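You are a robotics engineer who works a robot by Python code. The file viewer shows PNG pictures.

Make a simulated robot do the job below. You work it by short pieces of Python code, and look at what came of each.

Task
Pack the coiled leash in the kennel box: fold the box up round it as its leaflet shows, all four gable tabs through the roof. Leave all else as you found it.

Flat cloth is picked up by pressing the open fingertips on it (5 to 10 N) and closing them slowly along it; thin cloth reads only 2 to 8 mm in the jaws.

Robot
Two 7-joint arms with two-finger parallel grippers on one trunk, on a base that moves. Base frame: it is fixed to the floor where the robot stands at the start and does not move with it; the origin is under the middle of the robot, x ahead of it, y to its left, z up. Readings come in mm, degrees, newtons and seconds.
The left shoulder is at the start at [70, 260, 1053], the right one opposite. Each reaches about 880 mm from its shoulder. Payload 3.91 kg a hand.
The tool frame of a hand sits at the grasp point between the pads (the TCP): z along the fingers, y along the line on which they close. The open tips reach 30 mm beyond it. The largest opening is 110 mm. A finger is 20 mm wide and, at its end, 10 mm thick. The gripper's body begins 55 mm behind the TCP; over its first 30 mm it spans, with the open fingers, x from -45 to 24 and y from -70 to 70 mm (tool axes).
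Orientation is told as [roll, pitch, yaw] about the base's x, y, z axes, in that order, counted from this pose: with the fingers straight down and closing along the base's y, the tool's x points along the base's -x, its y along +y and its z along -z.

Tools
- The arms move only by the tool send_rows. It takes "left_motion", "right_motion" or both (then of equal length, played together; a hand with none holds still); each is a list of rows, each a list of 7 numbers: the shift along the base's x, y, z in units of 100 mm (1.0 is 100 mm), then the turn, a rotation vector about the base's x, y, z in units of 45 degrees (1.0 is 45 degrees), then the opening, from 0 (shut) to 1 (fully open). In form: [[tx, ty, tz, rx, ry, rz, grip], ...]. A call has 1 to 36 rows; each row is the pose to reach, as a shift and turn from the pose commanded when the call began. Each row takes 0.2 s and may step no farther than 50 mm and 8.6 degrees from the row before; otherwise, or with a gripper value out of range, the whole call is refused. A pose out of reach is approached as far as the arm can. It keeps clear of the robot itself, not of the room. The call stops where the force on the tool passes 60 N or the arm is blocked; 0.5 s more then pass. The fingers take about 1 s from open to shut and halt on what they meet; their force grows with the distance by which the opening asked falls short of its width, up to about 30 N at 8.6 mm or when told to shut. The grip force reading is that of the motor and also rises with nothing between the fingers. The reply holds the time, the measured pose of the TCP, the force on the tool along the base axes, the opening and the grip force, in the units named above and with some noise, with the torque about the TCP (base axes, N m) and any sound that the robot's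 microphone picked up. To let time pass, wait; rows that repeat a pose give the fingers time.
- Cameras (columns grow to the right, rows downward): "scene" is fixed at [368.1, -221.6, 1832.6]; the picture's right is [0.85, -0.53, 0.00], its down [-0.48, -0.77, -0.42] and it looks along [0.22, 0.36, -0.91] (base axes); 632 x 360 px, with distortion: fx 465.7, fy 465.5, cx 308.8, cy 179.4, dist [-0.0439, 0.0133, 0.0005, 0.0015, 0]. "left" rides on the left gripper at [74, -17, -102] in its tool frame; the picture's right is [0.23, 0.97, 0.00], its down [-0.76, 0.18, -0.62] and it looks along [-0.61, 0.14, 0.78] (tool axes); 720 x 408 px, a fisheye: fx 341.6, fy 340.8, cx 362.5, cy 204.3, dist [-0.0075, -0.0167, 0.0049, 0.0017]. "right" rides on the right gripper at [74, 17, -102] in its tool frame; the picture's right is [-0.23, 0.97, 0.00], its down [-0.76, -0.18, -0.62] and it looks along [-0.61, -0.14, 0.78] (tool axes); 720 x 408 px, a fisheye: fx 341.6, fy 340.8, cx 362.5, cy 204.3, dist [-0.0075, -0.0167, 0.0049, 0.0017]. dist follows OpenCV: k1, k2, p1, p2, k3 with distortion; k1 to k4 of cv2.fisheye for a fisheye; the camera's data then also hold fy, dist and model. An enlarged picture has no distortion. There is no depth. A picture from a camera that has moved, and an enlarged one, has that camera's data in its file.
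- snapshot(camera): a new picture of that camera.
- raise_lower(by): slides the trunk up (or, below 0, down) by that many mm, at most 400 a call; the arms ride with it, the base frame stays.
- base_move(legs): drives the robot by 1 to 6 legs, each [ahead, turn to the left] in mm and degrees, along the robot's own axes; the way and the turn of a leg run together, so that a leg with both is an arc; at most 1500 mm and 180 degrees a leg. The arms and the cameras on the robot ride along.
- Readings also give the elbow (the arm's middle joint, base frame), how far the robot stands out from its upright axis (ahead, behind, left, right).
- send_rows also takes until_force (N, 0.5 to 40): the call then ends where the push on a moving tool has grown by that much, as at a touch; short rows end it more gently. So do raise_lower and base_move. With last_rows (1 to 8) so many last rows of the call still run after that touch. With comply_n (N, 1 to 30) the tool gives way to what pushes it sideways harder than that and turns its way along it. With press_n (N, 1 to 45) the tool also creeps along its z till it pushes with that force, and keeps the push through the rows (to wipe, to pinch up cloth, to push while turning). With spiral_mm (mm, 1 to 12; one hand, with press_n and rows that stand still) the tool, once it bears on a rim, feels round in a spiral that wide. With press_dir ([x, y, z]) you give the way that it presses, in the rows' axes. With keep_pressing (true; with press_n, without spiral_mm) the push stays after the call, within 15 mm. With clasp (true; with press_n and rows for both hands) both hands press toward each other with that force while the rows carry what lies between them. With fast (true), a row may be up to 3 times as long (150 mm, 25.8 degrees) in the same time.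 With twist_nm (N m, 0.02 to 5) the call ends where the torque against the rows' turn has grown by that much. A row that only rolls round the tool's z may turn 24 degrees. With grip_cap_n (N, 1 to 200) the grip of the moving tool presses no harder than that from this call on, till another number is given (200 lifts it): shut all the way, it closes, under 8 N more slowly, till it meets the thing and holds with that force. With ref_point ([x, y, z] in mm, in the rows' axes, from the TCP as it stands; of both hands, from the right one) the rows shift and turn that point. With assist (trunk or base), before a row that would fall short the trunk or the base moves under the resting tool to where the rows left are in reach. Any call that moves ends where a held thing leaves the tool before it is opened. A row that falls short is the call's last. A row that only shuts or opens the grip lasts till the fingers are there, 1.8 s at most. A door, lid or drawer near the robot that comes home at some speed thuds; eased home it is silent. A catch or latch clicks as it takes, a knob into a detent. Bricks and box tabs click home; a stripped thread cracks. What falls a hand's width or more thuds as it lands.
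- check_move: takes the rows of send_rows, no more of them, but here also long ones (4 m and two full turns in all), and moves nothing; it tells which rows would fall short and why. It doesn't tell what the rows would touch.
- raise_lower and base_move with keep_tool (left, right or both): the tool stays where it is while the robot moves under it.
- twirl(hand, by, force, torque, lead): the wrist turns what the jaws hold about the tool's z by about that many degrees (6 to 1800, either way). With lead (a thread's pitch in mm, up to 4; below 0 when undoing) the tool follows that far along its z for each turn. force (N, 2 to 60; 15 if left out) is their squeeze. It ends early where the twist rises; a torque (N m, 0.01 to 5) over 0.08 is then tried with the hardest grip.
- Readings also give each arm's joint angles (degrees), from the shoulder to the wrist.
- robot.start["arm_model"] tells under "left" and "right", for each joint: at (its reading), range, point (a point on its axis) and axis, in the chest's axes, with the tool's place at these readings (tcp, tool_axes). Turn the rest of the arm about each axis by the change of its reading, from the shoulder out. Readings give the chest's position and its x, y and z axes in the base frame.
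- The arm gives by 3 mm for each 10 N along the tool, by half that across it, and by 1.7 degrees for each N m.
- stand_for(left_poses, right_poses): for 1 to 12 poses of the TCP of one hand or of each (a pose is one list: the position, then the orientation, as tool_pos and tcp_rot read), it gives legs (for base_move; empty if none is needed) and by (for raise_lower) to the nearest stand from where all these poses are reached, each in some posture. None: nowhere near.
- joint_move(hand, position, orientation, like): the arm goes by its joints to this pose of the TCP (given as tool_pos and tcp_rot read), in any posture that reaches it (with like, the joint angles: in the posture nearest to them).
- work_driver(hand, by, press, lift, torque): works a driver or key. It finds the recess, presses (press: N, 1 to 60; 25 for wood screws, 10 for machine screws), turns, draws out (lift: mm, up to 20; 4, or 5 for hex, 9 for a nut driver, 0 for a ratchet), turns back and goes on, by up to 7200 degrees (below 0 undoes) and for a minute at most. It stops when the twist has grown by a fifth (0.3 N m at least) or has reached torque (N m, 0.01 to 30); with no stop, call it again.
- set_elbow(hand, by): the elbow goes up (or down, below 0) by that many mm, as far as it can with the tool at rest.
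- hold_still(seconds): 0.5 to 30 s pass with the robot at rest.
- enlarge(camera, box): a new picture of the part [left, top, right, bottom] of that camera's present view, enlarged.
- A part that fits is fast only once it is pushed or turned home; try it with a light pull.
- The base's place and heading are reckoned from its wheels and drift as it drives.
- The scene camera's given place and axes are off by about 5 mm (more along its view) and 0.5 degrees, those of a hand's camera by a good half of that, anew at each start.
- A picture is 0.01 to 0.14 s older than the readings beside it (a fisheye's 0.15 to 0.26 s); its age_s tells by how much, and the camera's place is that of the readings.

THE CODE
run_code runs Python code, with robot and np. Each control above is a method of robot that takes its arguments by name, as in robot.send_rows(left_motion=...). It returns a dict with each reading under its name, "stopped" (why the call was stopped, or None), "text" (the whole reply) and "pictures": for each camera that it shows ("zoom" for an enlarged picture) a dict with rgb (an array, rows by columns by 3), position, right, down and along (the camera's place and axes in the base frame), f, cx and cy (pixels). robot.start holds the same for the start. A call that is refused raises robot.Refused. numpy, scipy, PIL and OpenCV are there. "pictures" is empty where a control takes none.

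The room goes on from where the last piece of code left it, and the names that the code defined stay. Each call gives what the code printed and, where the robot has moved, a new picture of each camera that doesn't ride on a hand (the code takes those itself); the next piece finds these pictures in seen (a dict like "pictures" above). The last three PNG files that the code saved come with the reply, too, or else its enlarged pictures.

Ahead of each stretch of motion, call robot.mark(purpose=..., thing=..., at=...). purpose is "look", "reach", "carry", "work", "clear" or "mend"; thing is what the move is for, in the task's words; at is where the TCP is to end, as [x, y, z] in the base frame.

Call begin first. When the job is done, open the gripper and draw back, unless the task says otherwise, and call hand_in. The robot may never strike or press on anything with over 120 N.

Request:
begin()

```text
The code runs in /workdir/runs/start0.
clock: 0.0
left_tool_pos: [479.3, 344.2, 963.8]
left_tcp_rot: [0.0, 0.0, 0.1]
left_ft_force: [-0.4, 0.3, -0.1]
left_torque: [0.02, 0.02, 0.0]
left_gripper_width: 110.0
left_gripper_force: 0.0
left_joint angles: [130.9, 44.4, -117.1, 109.7, -83.7, 27.5, 149.9]
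left_elbow: [299.2, 504.1, 1230.5]
right_tool_pos: [418.8, -447.6, 1039.9]
right_tcp_rot: [0.0, 0.1, 0.0]
right_ft_force: [0.0, 0.0, 0.5]
right_torque: [-0.01, 0.0, 0.0]
right_gripper_width: 109.9
right_gripper_force: 0.0
right_joint angles: [-16.5, 135.2, 26.2, 109.5, -75.7, 41.0, 132.2]
right_elbow: [178.2, -517.4, 1312.1]
trunk travel left (down, up): [-563.0, 377.0]
robot x, y, heading: [-0.0, -5.0, -0.3]
stands out: [531.0, 284.0, 584.0, 601.0]
chest position: [0.4, 0.3, 1051.3]
chest axes: [[1.0, 0.0, -0.0001], [0.0, 1.0, 0.0], [0.0001, 0.0, 1.0]]
at 0 s; pictures: scene
```

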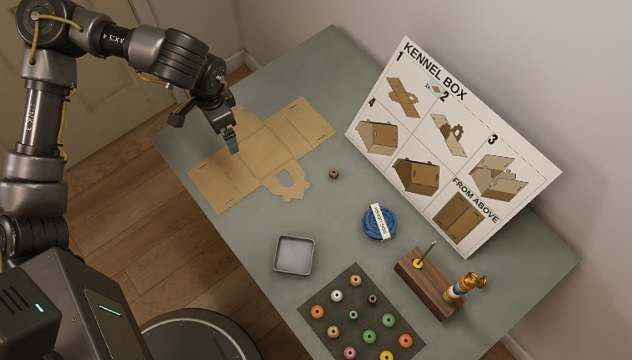

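```python
from PIL import Image
import cv2
print(robot.start.keys())
def save(p,name):
    Image.fromarray(np.asarray(p['rgb']).astype('uint8')).save(name)
r=robot.enlarge(camera='scene',box=[340,30,570,265]); p=r['pictures']['zoom']; print(p['rgb'].shape,{k:v for k,v in p.items() if k!='rgb'}); save(p,'a.png')
r=robot.enlarge(camera='scene',box=[175,85,350,225]); p=r['pictures']['zoom']; save(p,'b.png')
r=robot.snapshot(camera='left'); p=r['pictures']['left']; save(p,'c.png'); print({k:v for k,v in p.items() if k!='rgb'})
print(robot.start['arm_model'])
```

```text
dict_keys(['stopped', 'text', 'clock', 'left_tool_pos', 'left_tcp_rot', 'left_ft_force', 'left_torque', 'left_gripper_width', 'left_gripper_force', 'left_joint angles', 'left_elbow', 'right_tool_pos', 'right_tcp_rot', 'right_ft_force', 'right_torque', 'right_gripper_width', 'right_gripper_force', 'right_joint angles', 'right_elbow', 'trunk travel left (down, up)', 'robot x, y, heading', 'stands out', 'chest position', 'chest axes', 'pictures', 'arm_model'])
(357, 632, 3) {'position': array([ 368.1, -221.6, 1832.6]), 'right': array([ 0.8494, -0.5277,  0.    ]), 'down': array([-0.479 , -0.771 , -0.4197]), 'along': array([ 0.2215,  0.3565, -0.9077]), 'f': 698.2, 'cx': 133.2, 'cy': 227.6, 'age_s': 0.094}
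{'position': array([ 403.6,  326.6, 1066.5]), 'right': array([-2.241e-01,  9.746e-01, -7.000e-04]), 'down': array([0.7619, 0.1756, 0.6234]), 'along': array([ 0.6078,  0.1391, -0.7819]), 'f': 341.6, 'cx': 362.5, 'cy': 204.3, 'fy': 340.8, 'dist': array([-0.0075, -0.0167,  0.0049,  0.0017]), 'model': 'fisheye', 'age_s': 0.179}
{'left': {'at': [130.88, 44.44, -117.13, 109.68, -83.65, 27.47, 149.91], 'range': [[-66.0, 170.0], [-23.0, 147.0], [-147.0, 147.0], [2.0, 144.0], [-84.0, 84.0], [-115.0, 115.0], [-172.0, 172.0]], 'point': [[69.8, 187.8, 0.1], [69.8, 260.2, 0.1], [131.1, 339.7, 53.1], [298.0, 505.4, 178.9], [447.7, 325.6, 170.5], [478.7, 343.6, 101.7], [478.7, 343.6, 46.7]], 'axis': [[0.0, -1.0, 0.0], [-0.6546, 0.0, 0.756], [-0.5398, -0.7002, -0.4674], [0.3412, 0.3256, -0.8818], [-0.7674, -0.4452, -0.4613], [-0.5018, 0.865, -0.0002], [-0.0001, 0.0001, 1.0]], 'slides': [False, False, False, False, False, False, False], 'tcp': [478.7, 343.6, -88.3], 'tool_axes': [[-1.0, -0.0005, -0.0001], [-0.0005, 1.0, -0.0001], [0.0001, -0.0001, -1.0]]}, 'right': {'at': [-16.54, 135.18, 26.24, 109.5, -75.74, 40.95, 132.17], 'range': [[-66.0, 170.0], [-23.0, 147.0], [-147.0, 147.0], [2.0, 144.0], [-84.0, 84.0], [-115.0, 115.0], [-172.0, 172.0]], 'point': [[69.8, -187.8, 0.1], [69.8, -260.1, 0.1], [92.8, -340.1, 77.3], [175.6, -517.1, 258.8], [383.2, -411.3, 235.9], [417.4, -449.0, 177.4], [417.4, -449.0, 122.4]], 'axis': [[0.0, -1.0, 0.0], [-0.9587, 0.0, 0.2845], [0.2018, -0.7049, 0.68], [-0.2439, 0.6363, 0.7319], [0.5068, -0.5598, 0.6556], [0.7413, 0.6712, 0.0001], [0.0002, -0.0001, -1.0]], 'slides': [False, False, False, False, False, False, False], 'tcp': [417.4, -449.0, -12.6], 'tool_axes': [[-1.0, 0.0001, -0.0002], [0.0001, 1.0, -0.0001], [0.0002, -0.0001, -1.0]]}}
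at 0 s; pictures: a.png, b.png, c.png
```

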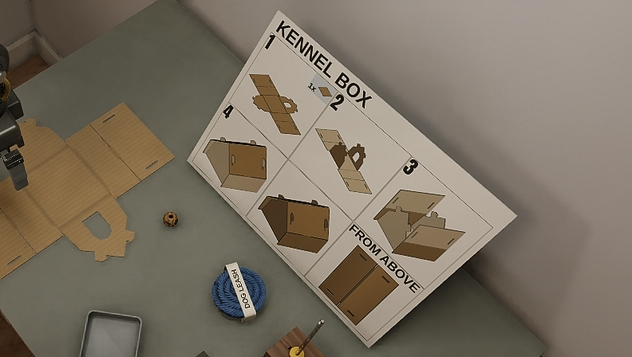

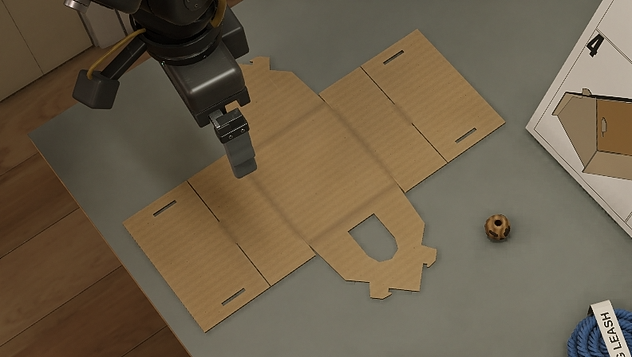

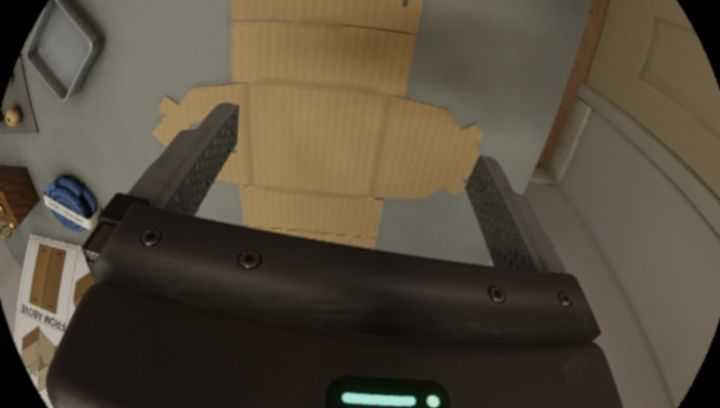

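```python
def zoom(box,name=None,cam='scene',scale=1.0):
    r=robot.enlarge(camera=cam,box=box); p=r['pictures']['zoom']
    if name:
        im=Image.fromarray(np.asarray(p['rgb']).astype('uint8'))
        if scale!=1: im=im.resize((int(im.width*scale),int(im.height*scale)),Image.LANCZOS)
        im.save(name)
    return p
def grid(ps,name,cols=2):
    ims=[np.asarray(p['rgb'] if isinstance(p,dict) else p).astype('uint8') for p in ps]
    h=max(i.shape[0] for i in ims); w=max(i.shape[1] for i in ims)
    rows=(len(ims)+cols-1)//cols
    out=np.zeros((rows*h,cols*w,3),'uint8')
    for k,i in enumerate(ims): out[(k//cols)*h:(k//cols)*h+i.shape[0],(k%cols)*w:(k%cols)*w+i.shape[1]]=i
    Image.fromarray(out).save(name)
cs=[(410,95),(450,130),(498,178),(378,137),(417,176),(460,217)]
ps=[zoom([x-52,y-30,x+52,y+30]) for x,y in cs]
grid(ps[:2],'a.png');grid(ps[2:4],'b.png');grid(ps[4:],'c.png')
```

```text
at 0 s; pictures: a.png, b.png, c.png
```

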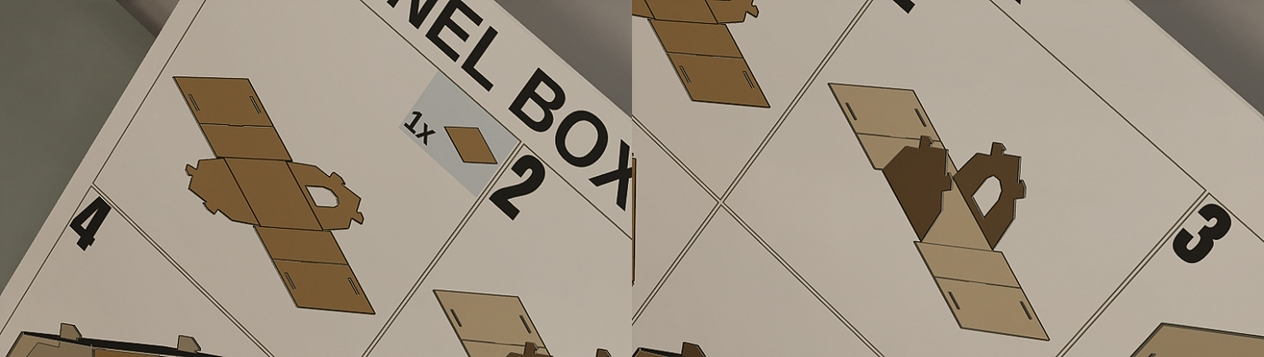

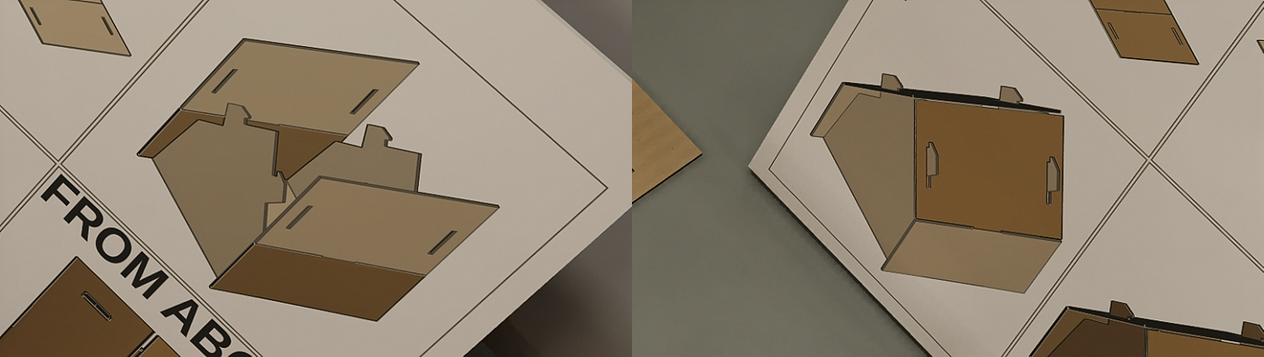

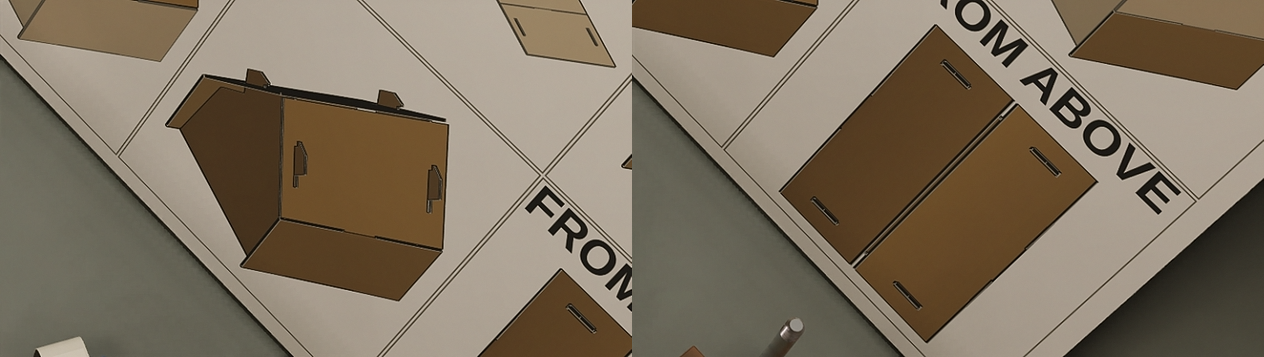

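```python
def ray(p,uv):
    uv=np.asarray(uv,float).reshape(-1,1,2)
    K=np.array([[p['f'],0,p['cx']],[0,p.get('fy',p['f']),p['cy']],[0,0,1.]])
    d=p.get('dist')
    if d is None: xy=np.stack([(uv[:,0,0]-K[0,2])/K[0,0],(uv[:,0,1]-K[1,2])/K[1,1]],1)
    elif p.get('model')=='fisheye': xy=cv2.fisheye.undistortPoints(uv,K,np.array(d,float)).reshape(-1,2)
    else: xy=cv2.undistortPoints(uv,K,np.array(d,float)).reshape(-1,2)
    v=xy[:,:1]*p['right']+xy[:,1:]*p['down']+p['along']
    return v/np.linalg.norm(v,axis=1,keepdims=True)
def onz(p,uv,z):
    v=ray(p,uv); o=np.array(p['position']); return o+v*((z-o[2])/v[:,2:])
def proj(p,P):
    P=np.asarray(P,float).reshape(-1,3)-p['position']
    c=np.stack([P@p['right'],P@p['down'],P@p['along']],1)
    K=np.array([[p['f'],0,p['cx']],[0,p.get('fy',p['f']),p['cy']],[0,0,1.]])
    d=p.get('dist')
    if d is None: return np.stack([c[:,0]/c[:,2]*K[0,0]+K[0,2],c[:,1]/c[:,2]*K[1,1]+K[1,2]],1)
    if p.get('model')=='fisheye':
        r=np.hypot(c[:,0],c[:,1]); th=np.arctan2(r,c[:,2]); td=th*(1+d[0]*th**2+d[1]*th**4+d[2]*th**6+d[3]*th**8)
        s=td/np.maximum(r,1e-9)
        return np.stack([c[:,0]*s*K[0,0]+K[0,2],c[:,1]*s*K[1,1]+K[1,2]],1)
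    return cv2.projectPoints(c.reshape(-1,1,3),np.zeros(3),np.zeros(3),K,np.array(d,float))[0].reshape(-1,2)
def tri(obs):
    A=np.zeros((3,3));b=np.zeros(3)
    for p,uv in obs:
        v=ray(p,uv)[0];M=np.eye(3)-np.outer(v,v);A+=M;b+=M@p['position']
    X=np.linalg.solve(A,b)
    return X,[float(np.linalg.norm(np.cross(X-p['position'],ray(p,uv)[0]))) for p,uv in obs]
def ortho(p,z,xr,yr,s=2.0):
    # picture up = +x, left = +y
    xs=np.arange(xr[1],xr[0],-1/s); ys=np.arange(yr[1],yr[0],-1/s)
    X,Y=np.meshgrid(xs,ys,indexing='ij')
    uv=proj(p,np.stack([X.ravel(),Y.ravel(),np.full(X.size,z)],1)).reshape(X.shape+(2,)).astype('float32')
    return cv2.remap(np.asarray(p['rgb']).astype('uint8'),uv[...,0],uv[...,1],cv2.INTER_CUBIC)
L0=robot.snapshot(camera='left')['pictures']['left']
R0=robot.snapshot(camera='right')['pictures']['right']
Z0=zoom([175,85,350,225],'a.png',scale=2)
Image.fromarray(L0['rgb']).resize((1440,816),Image.LANCZOS).save('b.png')
save(R0,'c.png')
```

```text
at 0 s; pictures: a.png, b.png, c.png
```

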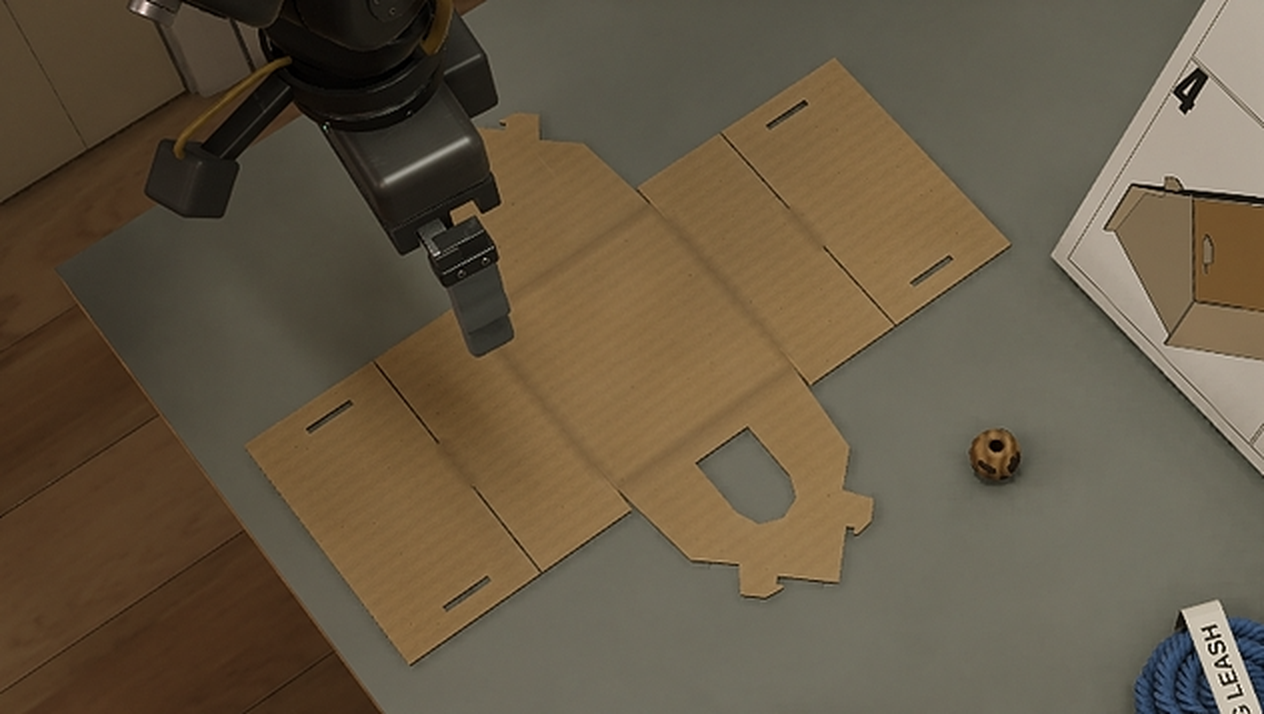

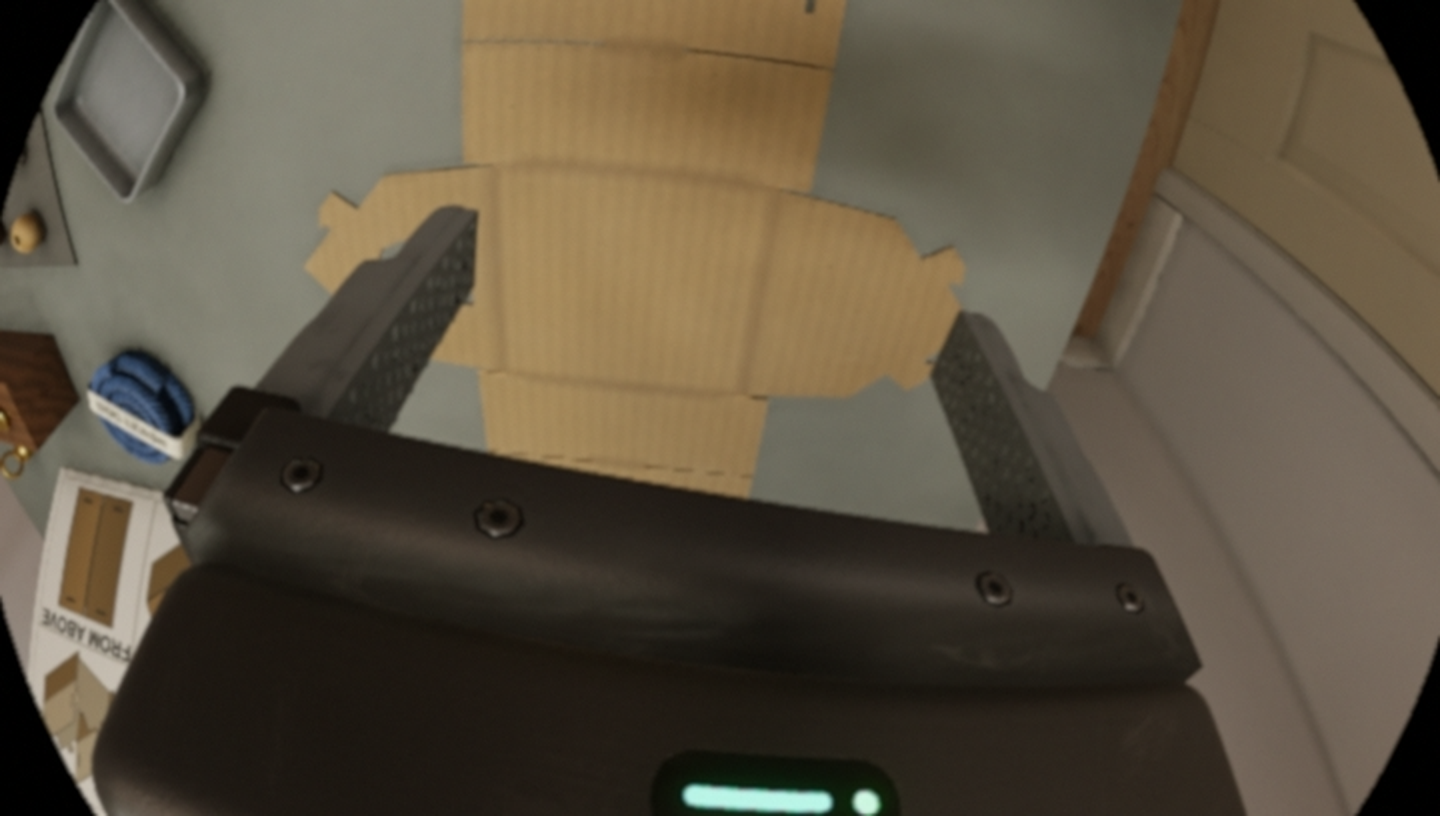

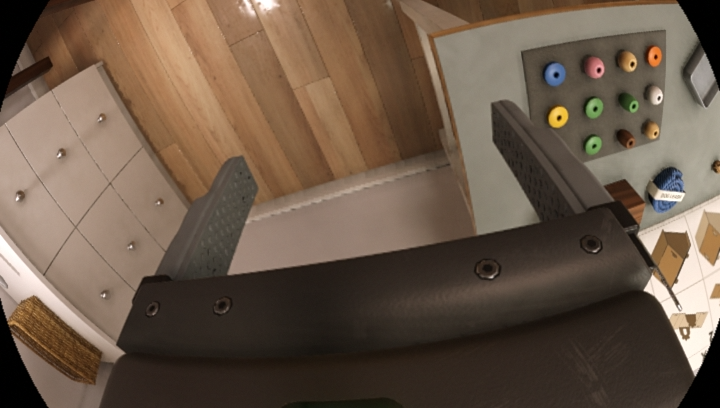

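```python
h=lambda u,v:((u-.5)/2,(v-.5)/2)
pairs=[((839,582),(305,266)),((541,571),(464,42)),((375,362),(832,69)),((691,559),(386,176)),((639,189),(768,397)),((585,144),(848,397)),((810,384),(479,369)),((722,133),(753,476))]
for a,b in pairs:
    X,e=tri([(Z0,h(*a)),(L0,h(*b))]);print(X.round(1),np.round(e,1))
```

```text
[578.1 148.4 792.9] [4.1 4.1]
[460.1 230.  791.3] [4.5 4.5]
[445.8 381.6 775.4] [3.8 3.8]
[524.7 196.9 791.3] [4. 4.]
[611.4 397.  782.4] [0.1 0.1]
[601.7 437.9 781.3] [1.2 1.2]
[623.4 246.9 791. ] [2.7 2.7]
[664.4 401.9 786.9] [0.7 0.7]
at 0 s; pictures: none, as the robot has not moved
```

```python
def orthog(p,z,xr,yr,s=2.0,step=50):
    im=ortho(p,z,xr,yr,s).copy()
    for x in range(int(np.ceil(xr[0]/step))*step,int(xr[1]),step):
        r=int(round((xr[1]-x)*s)); cv2.line(im,(0,r),(12,r),(255,255,0),1); cv2.putText(im,str(x),(14,r+4),0,0.4,(255,255,0),1)
        for y in range(int(np.ceil(yr[0]/step))*step,int(yr[1]),step):
            c=int(round((yr[1]-y)*s)); cv2.drawMarker(im,(c,r),(0,255,255),0,5,1)
    for y in range(int(np.ceil(yr[0]/step))*step,int(yr[1]),step):
        c=int(round((yr[1]-y)*s)); cv2.line(im,(c,0),(c,12),(255,255,0),1); cv2.putText(im,str(y),(c-12,24),0,0.4,(255,255,0),1)
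    return im
Image.fromarray(orthog(Z0,785,(350,780),(100,520),2.5)).save('a.png')
Z1=zoom([240,150,344,208],'b.png',scale=2)
Image.fromarray(orthog(Z1,785,(440,680),(120,300),5,20)).save('c.png')
```

```text
at 0 s; pictures: a.png, b.png, c.png
```

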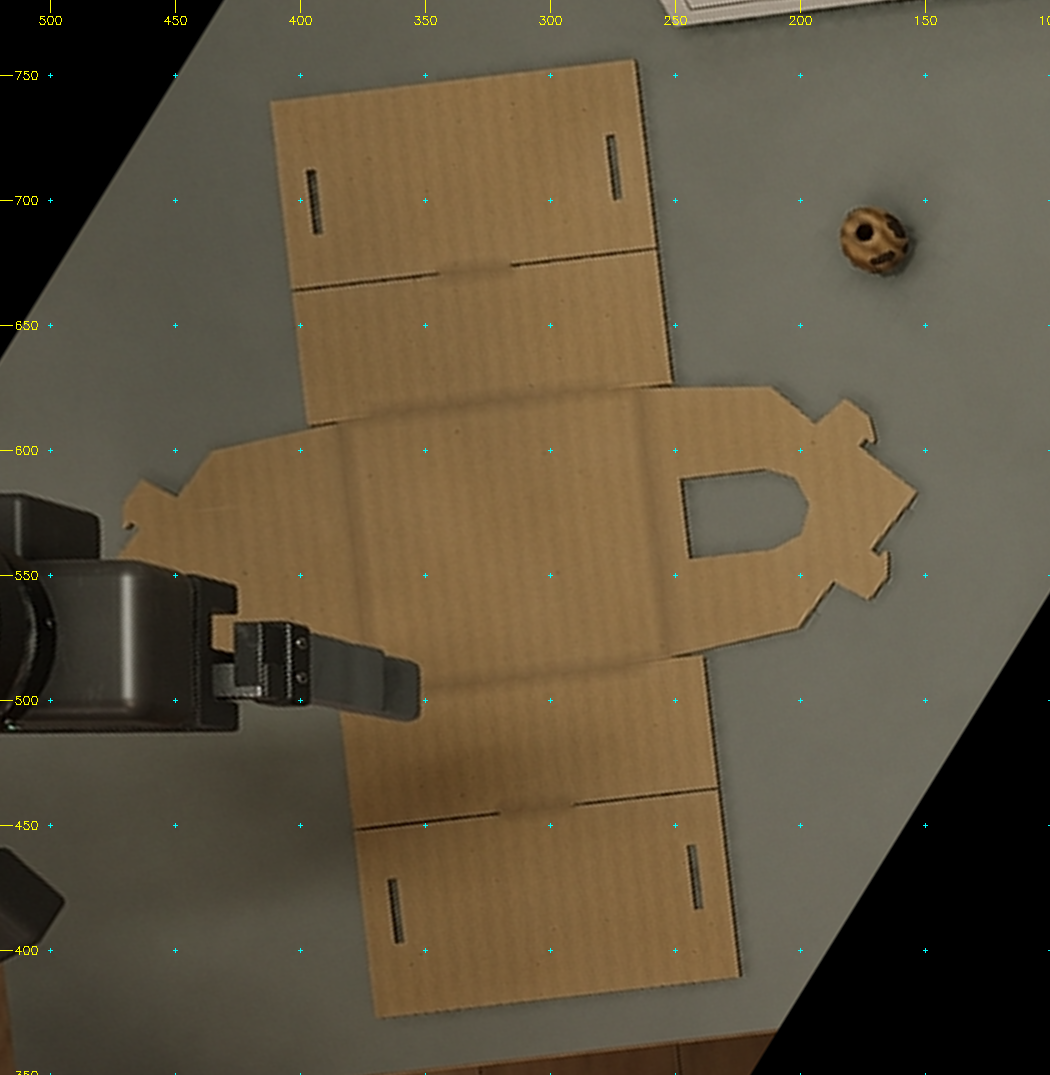

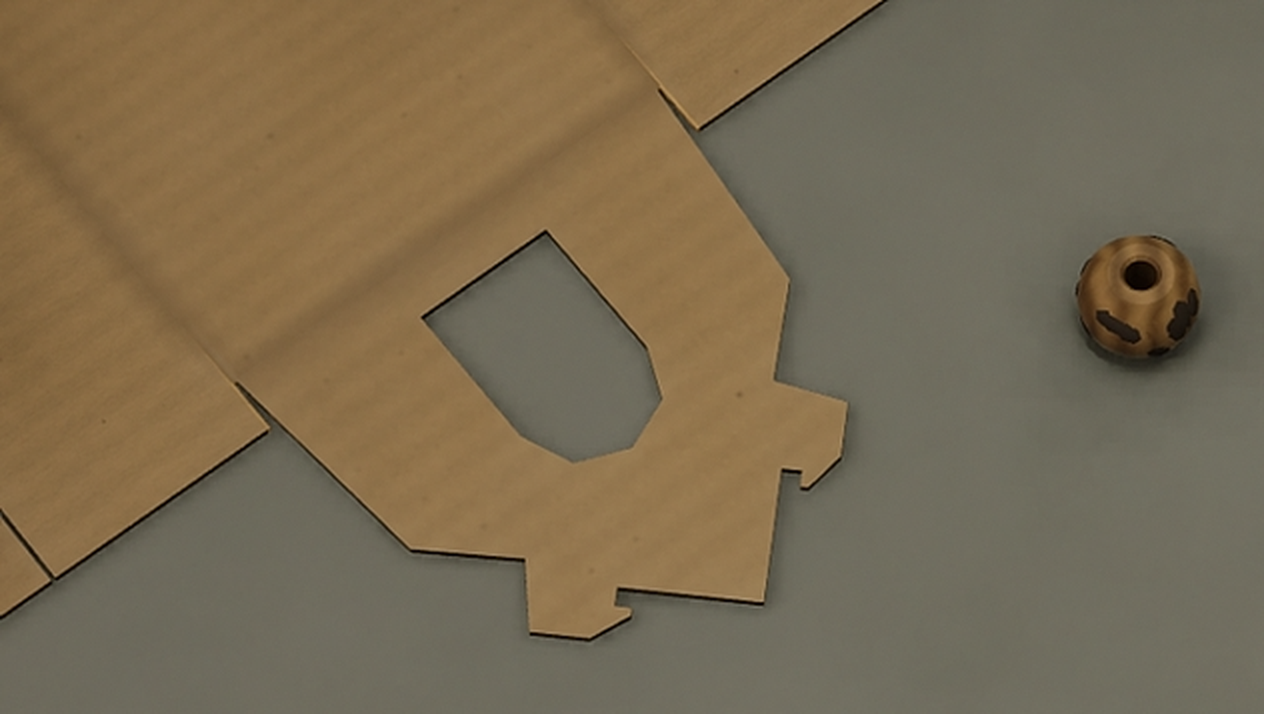

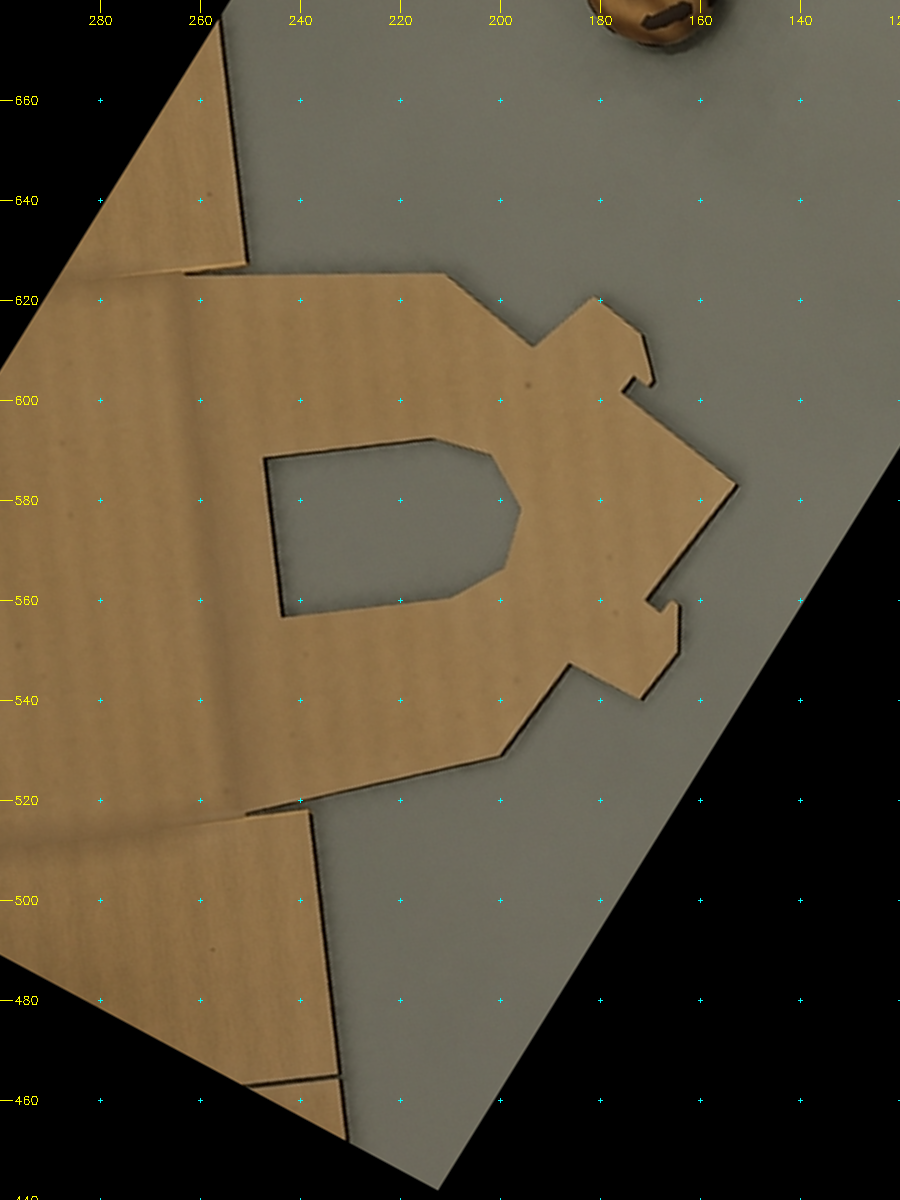

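```python
ZL=zoom([327,192,431,250]); ZF=zoom([160,95,264,160]); ZP=zoom([380,230,520,325]); ZB=zoom([0,200,300,360])
grid([ZL,ZF,ZP,ZB],'a.png')
a=zoom([160,80,300,180],cam='left'); b=zoom([430,135,570,235],cam='left'); LL=zoom([20,160,130,245],cam='left'); RL=zoom([630,155,710,220],cam='right')
grid([a,b,LL,RL],'b.png')
a=zoom([340,0,560,240],cam='right'); b=zoom([460,85,580,175],cam='right'); c=zoom([170,140,290,230],cam='right'); d=zoom([0,0,260,170])
grid([a,b,c,d],'c.png')
```

```text
at 0 s; pictures: a.png, b.png, c.png
```

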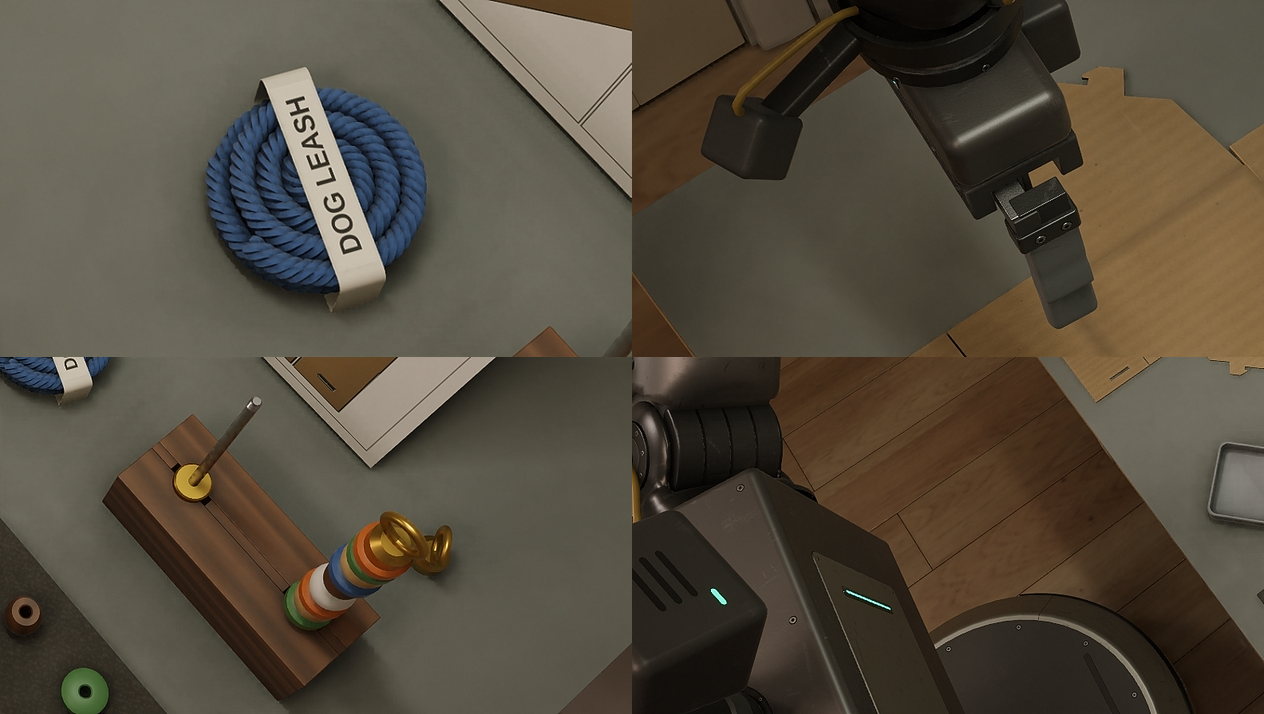

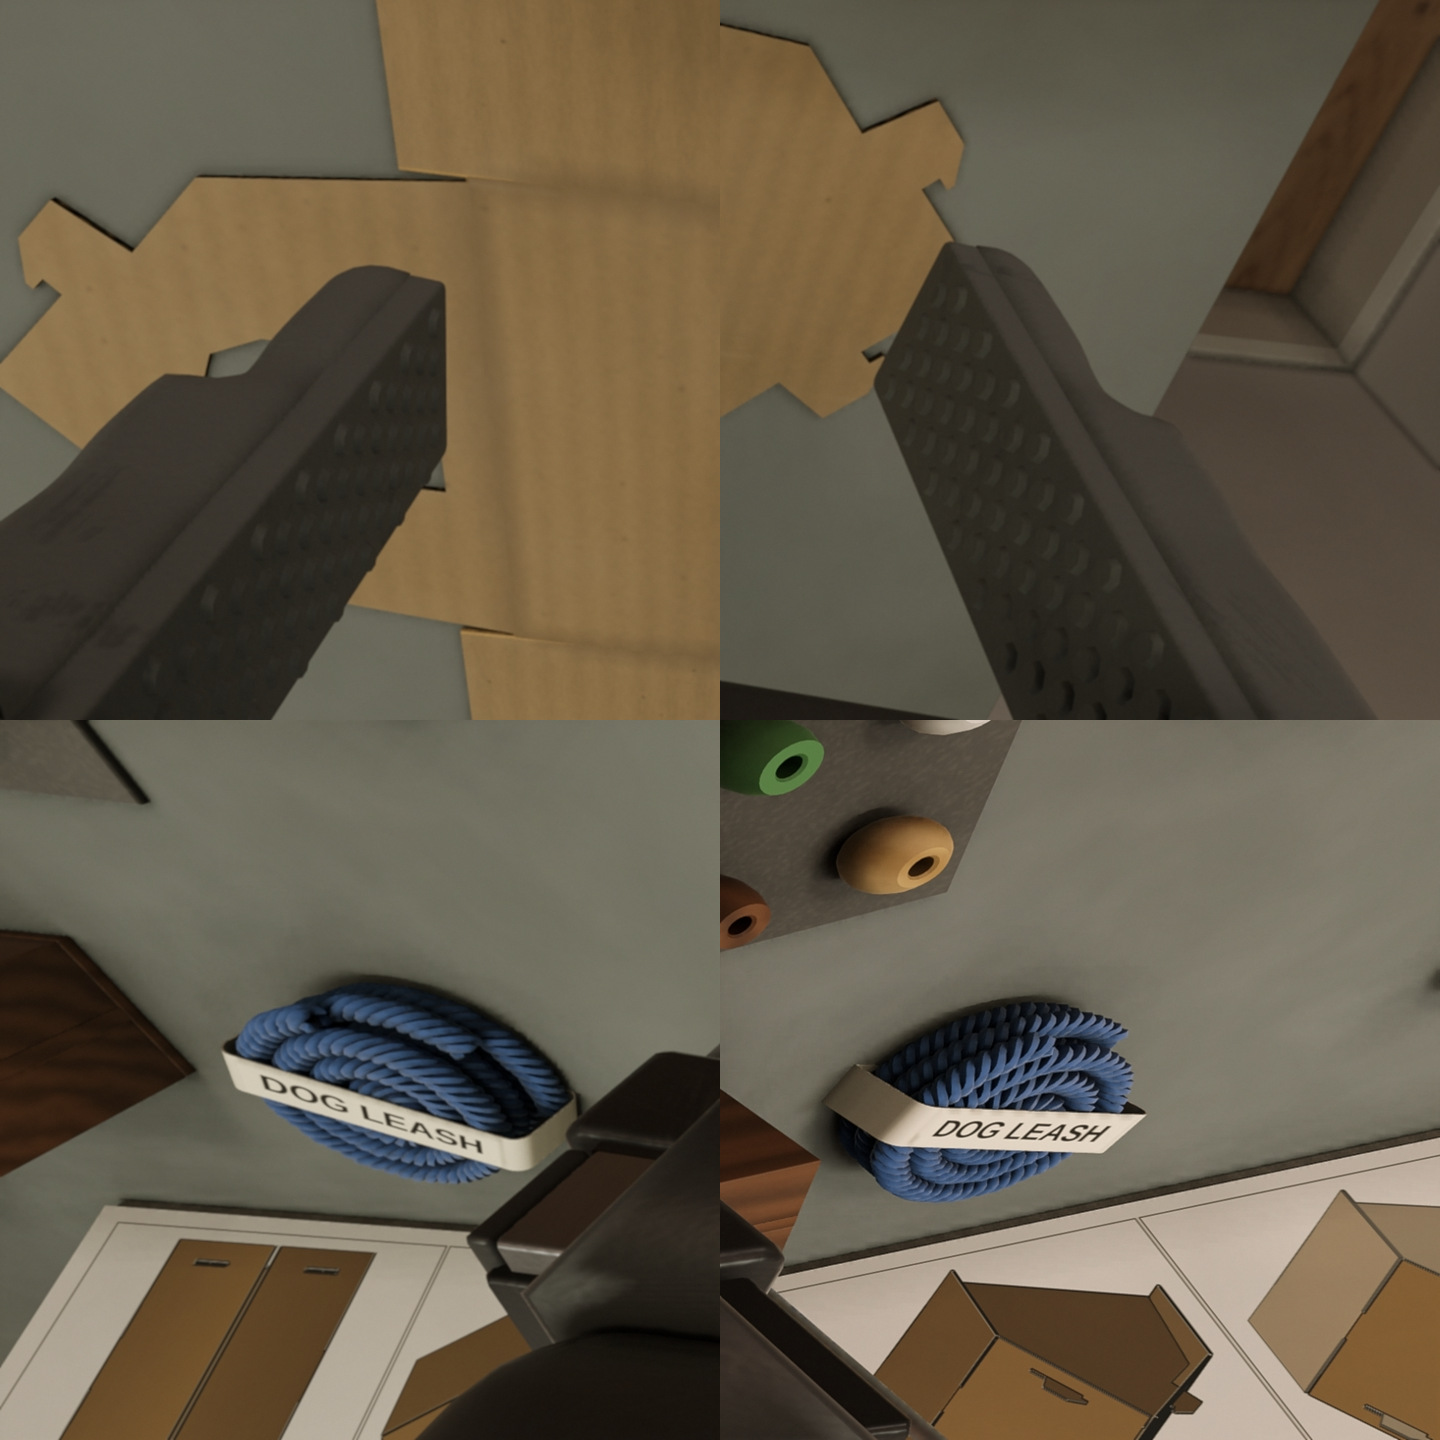

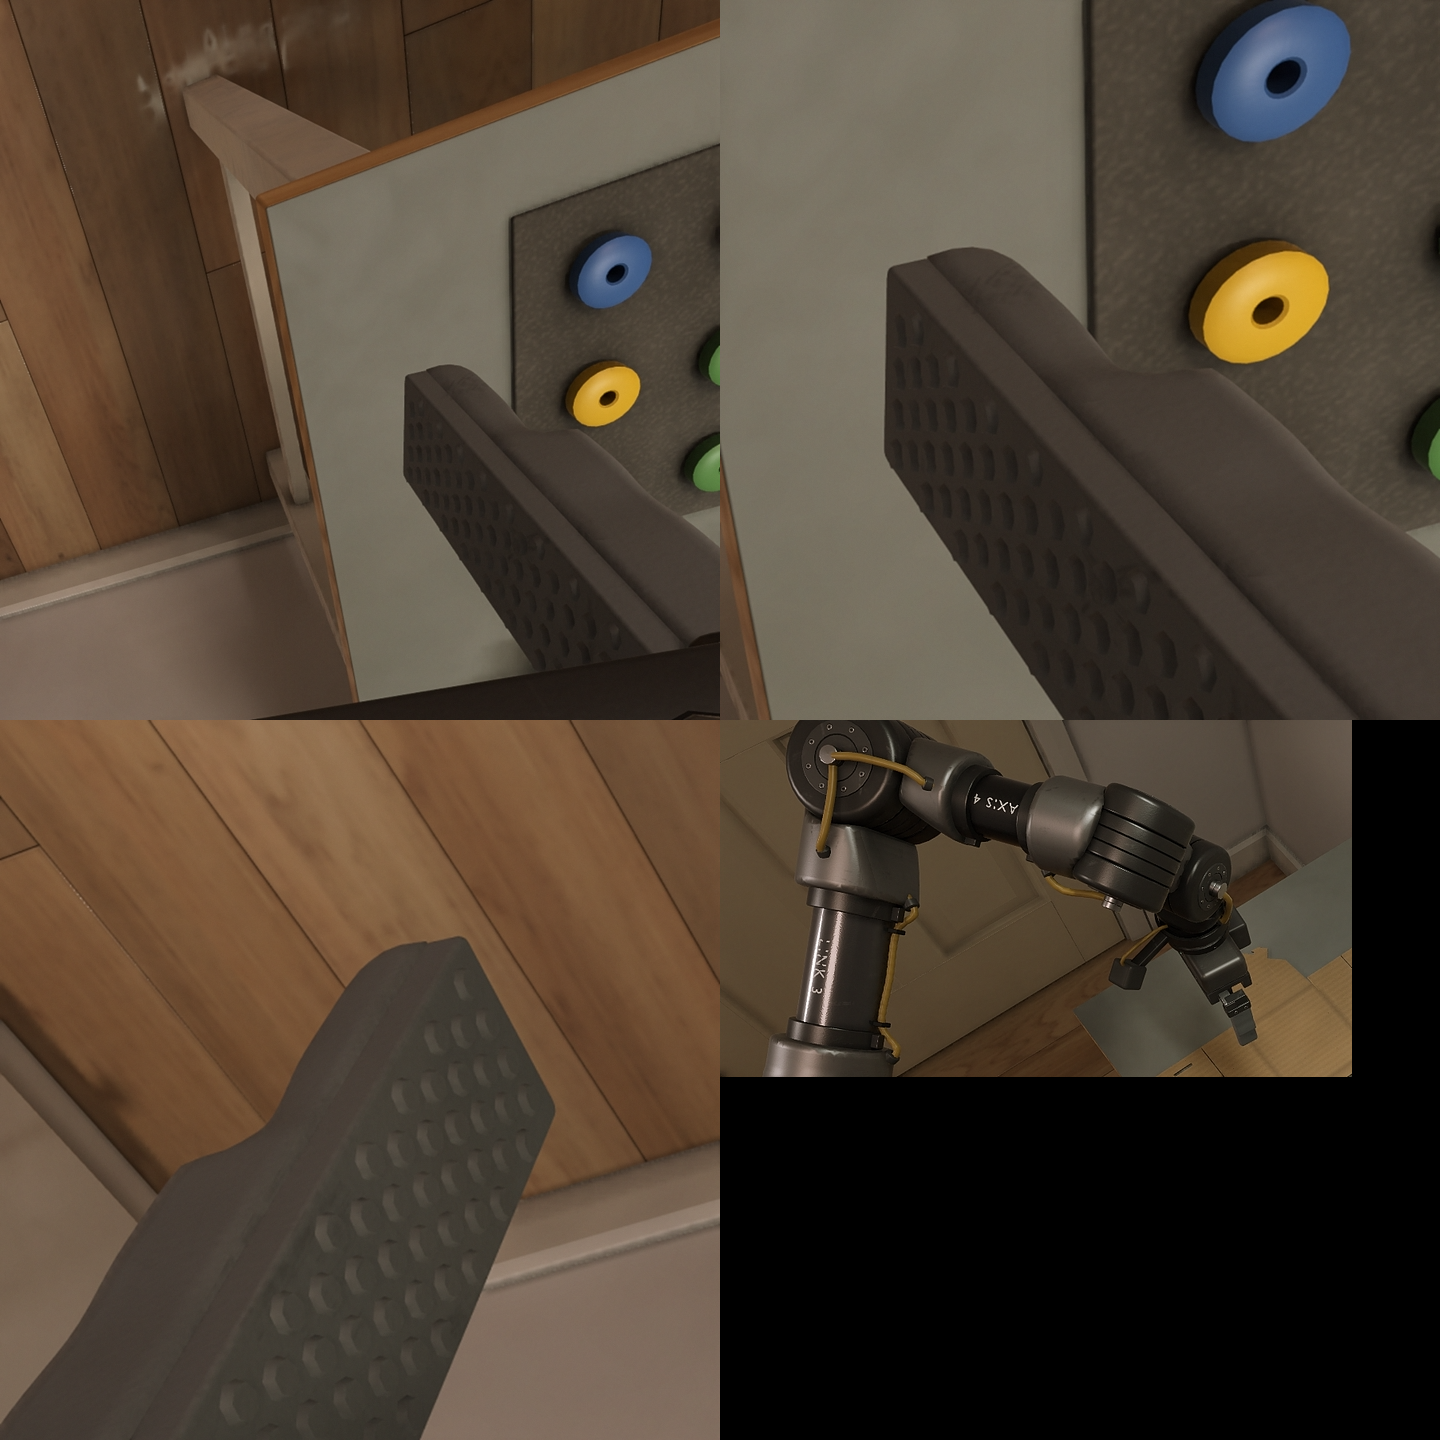

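```python
S0=robot.start['pictures']['scene']
a=zoom([160,80,300,180],cam='left')
for sa,la in [((530,633),(51,200)),((525,560),(133,251)),((411,550),(197,179)),((268,429),(399,168)),((697,127),(462,628)),((546,231),(445,491))]:
    X,e=tri([(Z1,h(*sa)),(a,la)]);print(X.round(1),np.round(e,1))
# leash band corners
print('band',tri([(LL,(221,1045-720)),(RL,(905-720,1100-720)),(ZL,(340,283))]))
print('band',tri([(LL,(528,1170-720)),(RL,(1104-720,1152-720)),(ZL,(307,68))]))
print('mat corner',tri([(LL,(146,803-720)),(RL,(947-720,892-720))]),tri([(LL,(146,803-720)),(RL,(947-720,892-720)),(S0,(356.5,262))]))
print('table corners',onz(S0,[(149,138),(332,25),(581,259)],785).round(),onz(R0,[(432,37)],785).round())
print('leaflet bottom',onz(S0,[(345,133),(465,259)],785).round())
for z in (900,950,1000): print('leaflet top',z,onz(S0,[(405,36),(563,172)],z).round())
Image.fromarray(orthog(S0,785,(250,1000),(-450,650),1.2,100)).save('a.png')
Image.fromarray(orthog(L0,785,(350,780),(100,520),2.5)).save('b.png')
```

```text
[535.5 167.6 792.2] [3.7 3.7]
[542.9 181.8 791.6] [3.6 3.6]
[524.8 196.1 791. ] [3.4 3.4]
[513.9 235.  789.6] [3.3 3.3]
[624.3 247.2 790.5] [2.2 2.2]
[585.5 243.3 790.3] [2.2 2.2]
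band (array([668.63626904, -36.70687156, 827.27928799]), [3.82301460026053, 6.924981801544078, 9.559988711140795])
band (array([708.50017898,  42.1728712 , 830.18511328]), [3.5243653485691433, 7.921303689477315, 9.57891408233083])
mat corner (array([586.68574669, -35.61644895, 804.72106513]), [0.341037348849381, 0.34103734884938613]) (array([592.57713451, -42.13740302, 803.53195934]), [4.614606602857934, 8.616545784786645, 11.373992688676339])
table corners [[ 333.  510.  785.]
 [ 946.  580.  785.]
 [1053. -317.  785.]] [[ 421. -375.  785.]]
leaflet bottom [[ 774.  253.  785.]
 [ 823. -172.  785.]]
leaflet top 900 [[1023.  361.  900.]
 [1090. -141.  900.]]
leaflet top 950 [[ 988.  330.  950.]
 [1051. -145.  950.]]
leaflet top 1000 [[ 953.  299. 1000.]
 [1013. -149. 1000.]]
at 0 s; pictures: a.png, b.png
```

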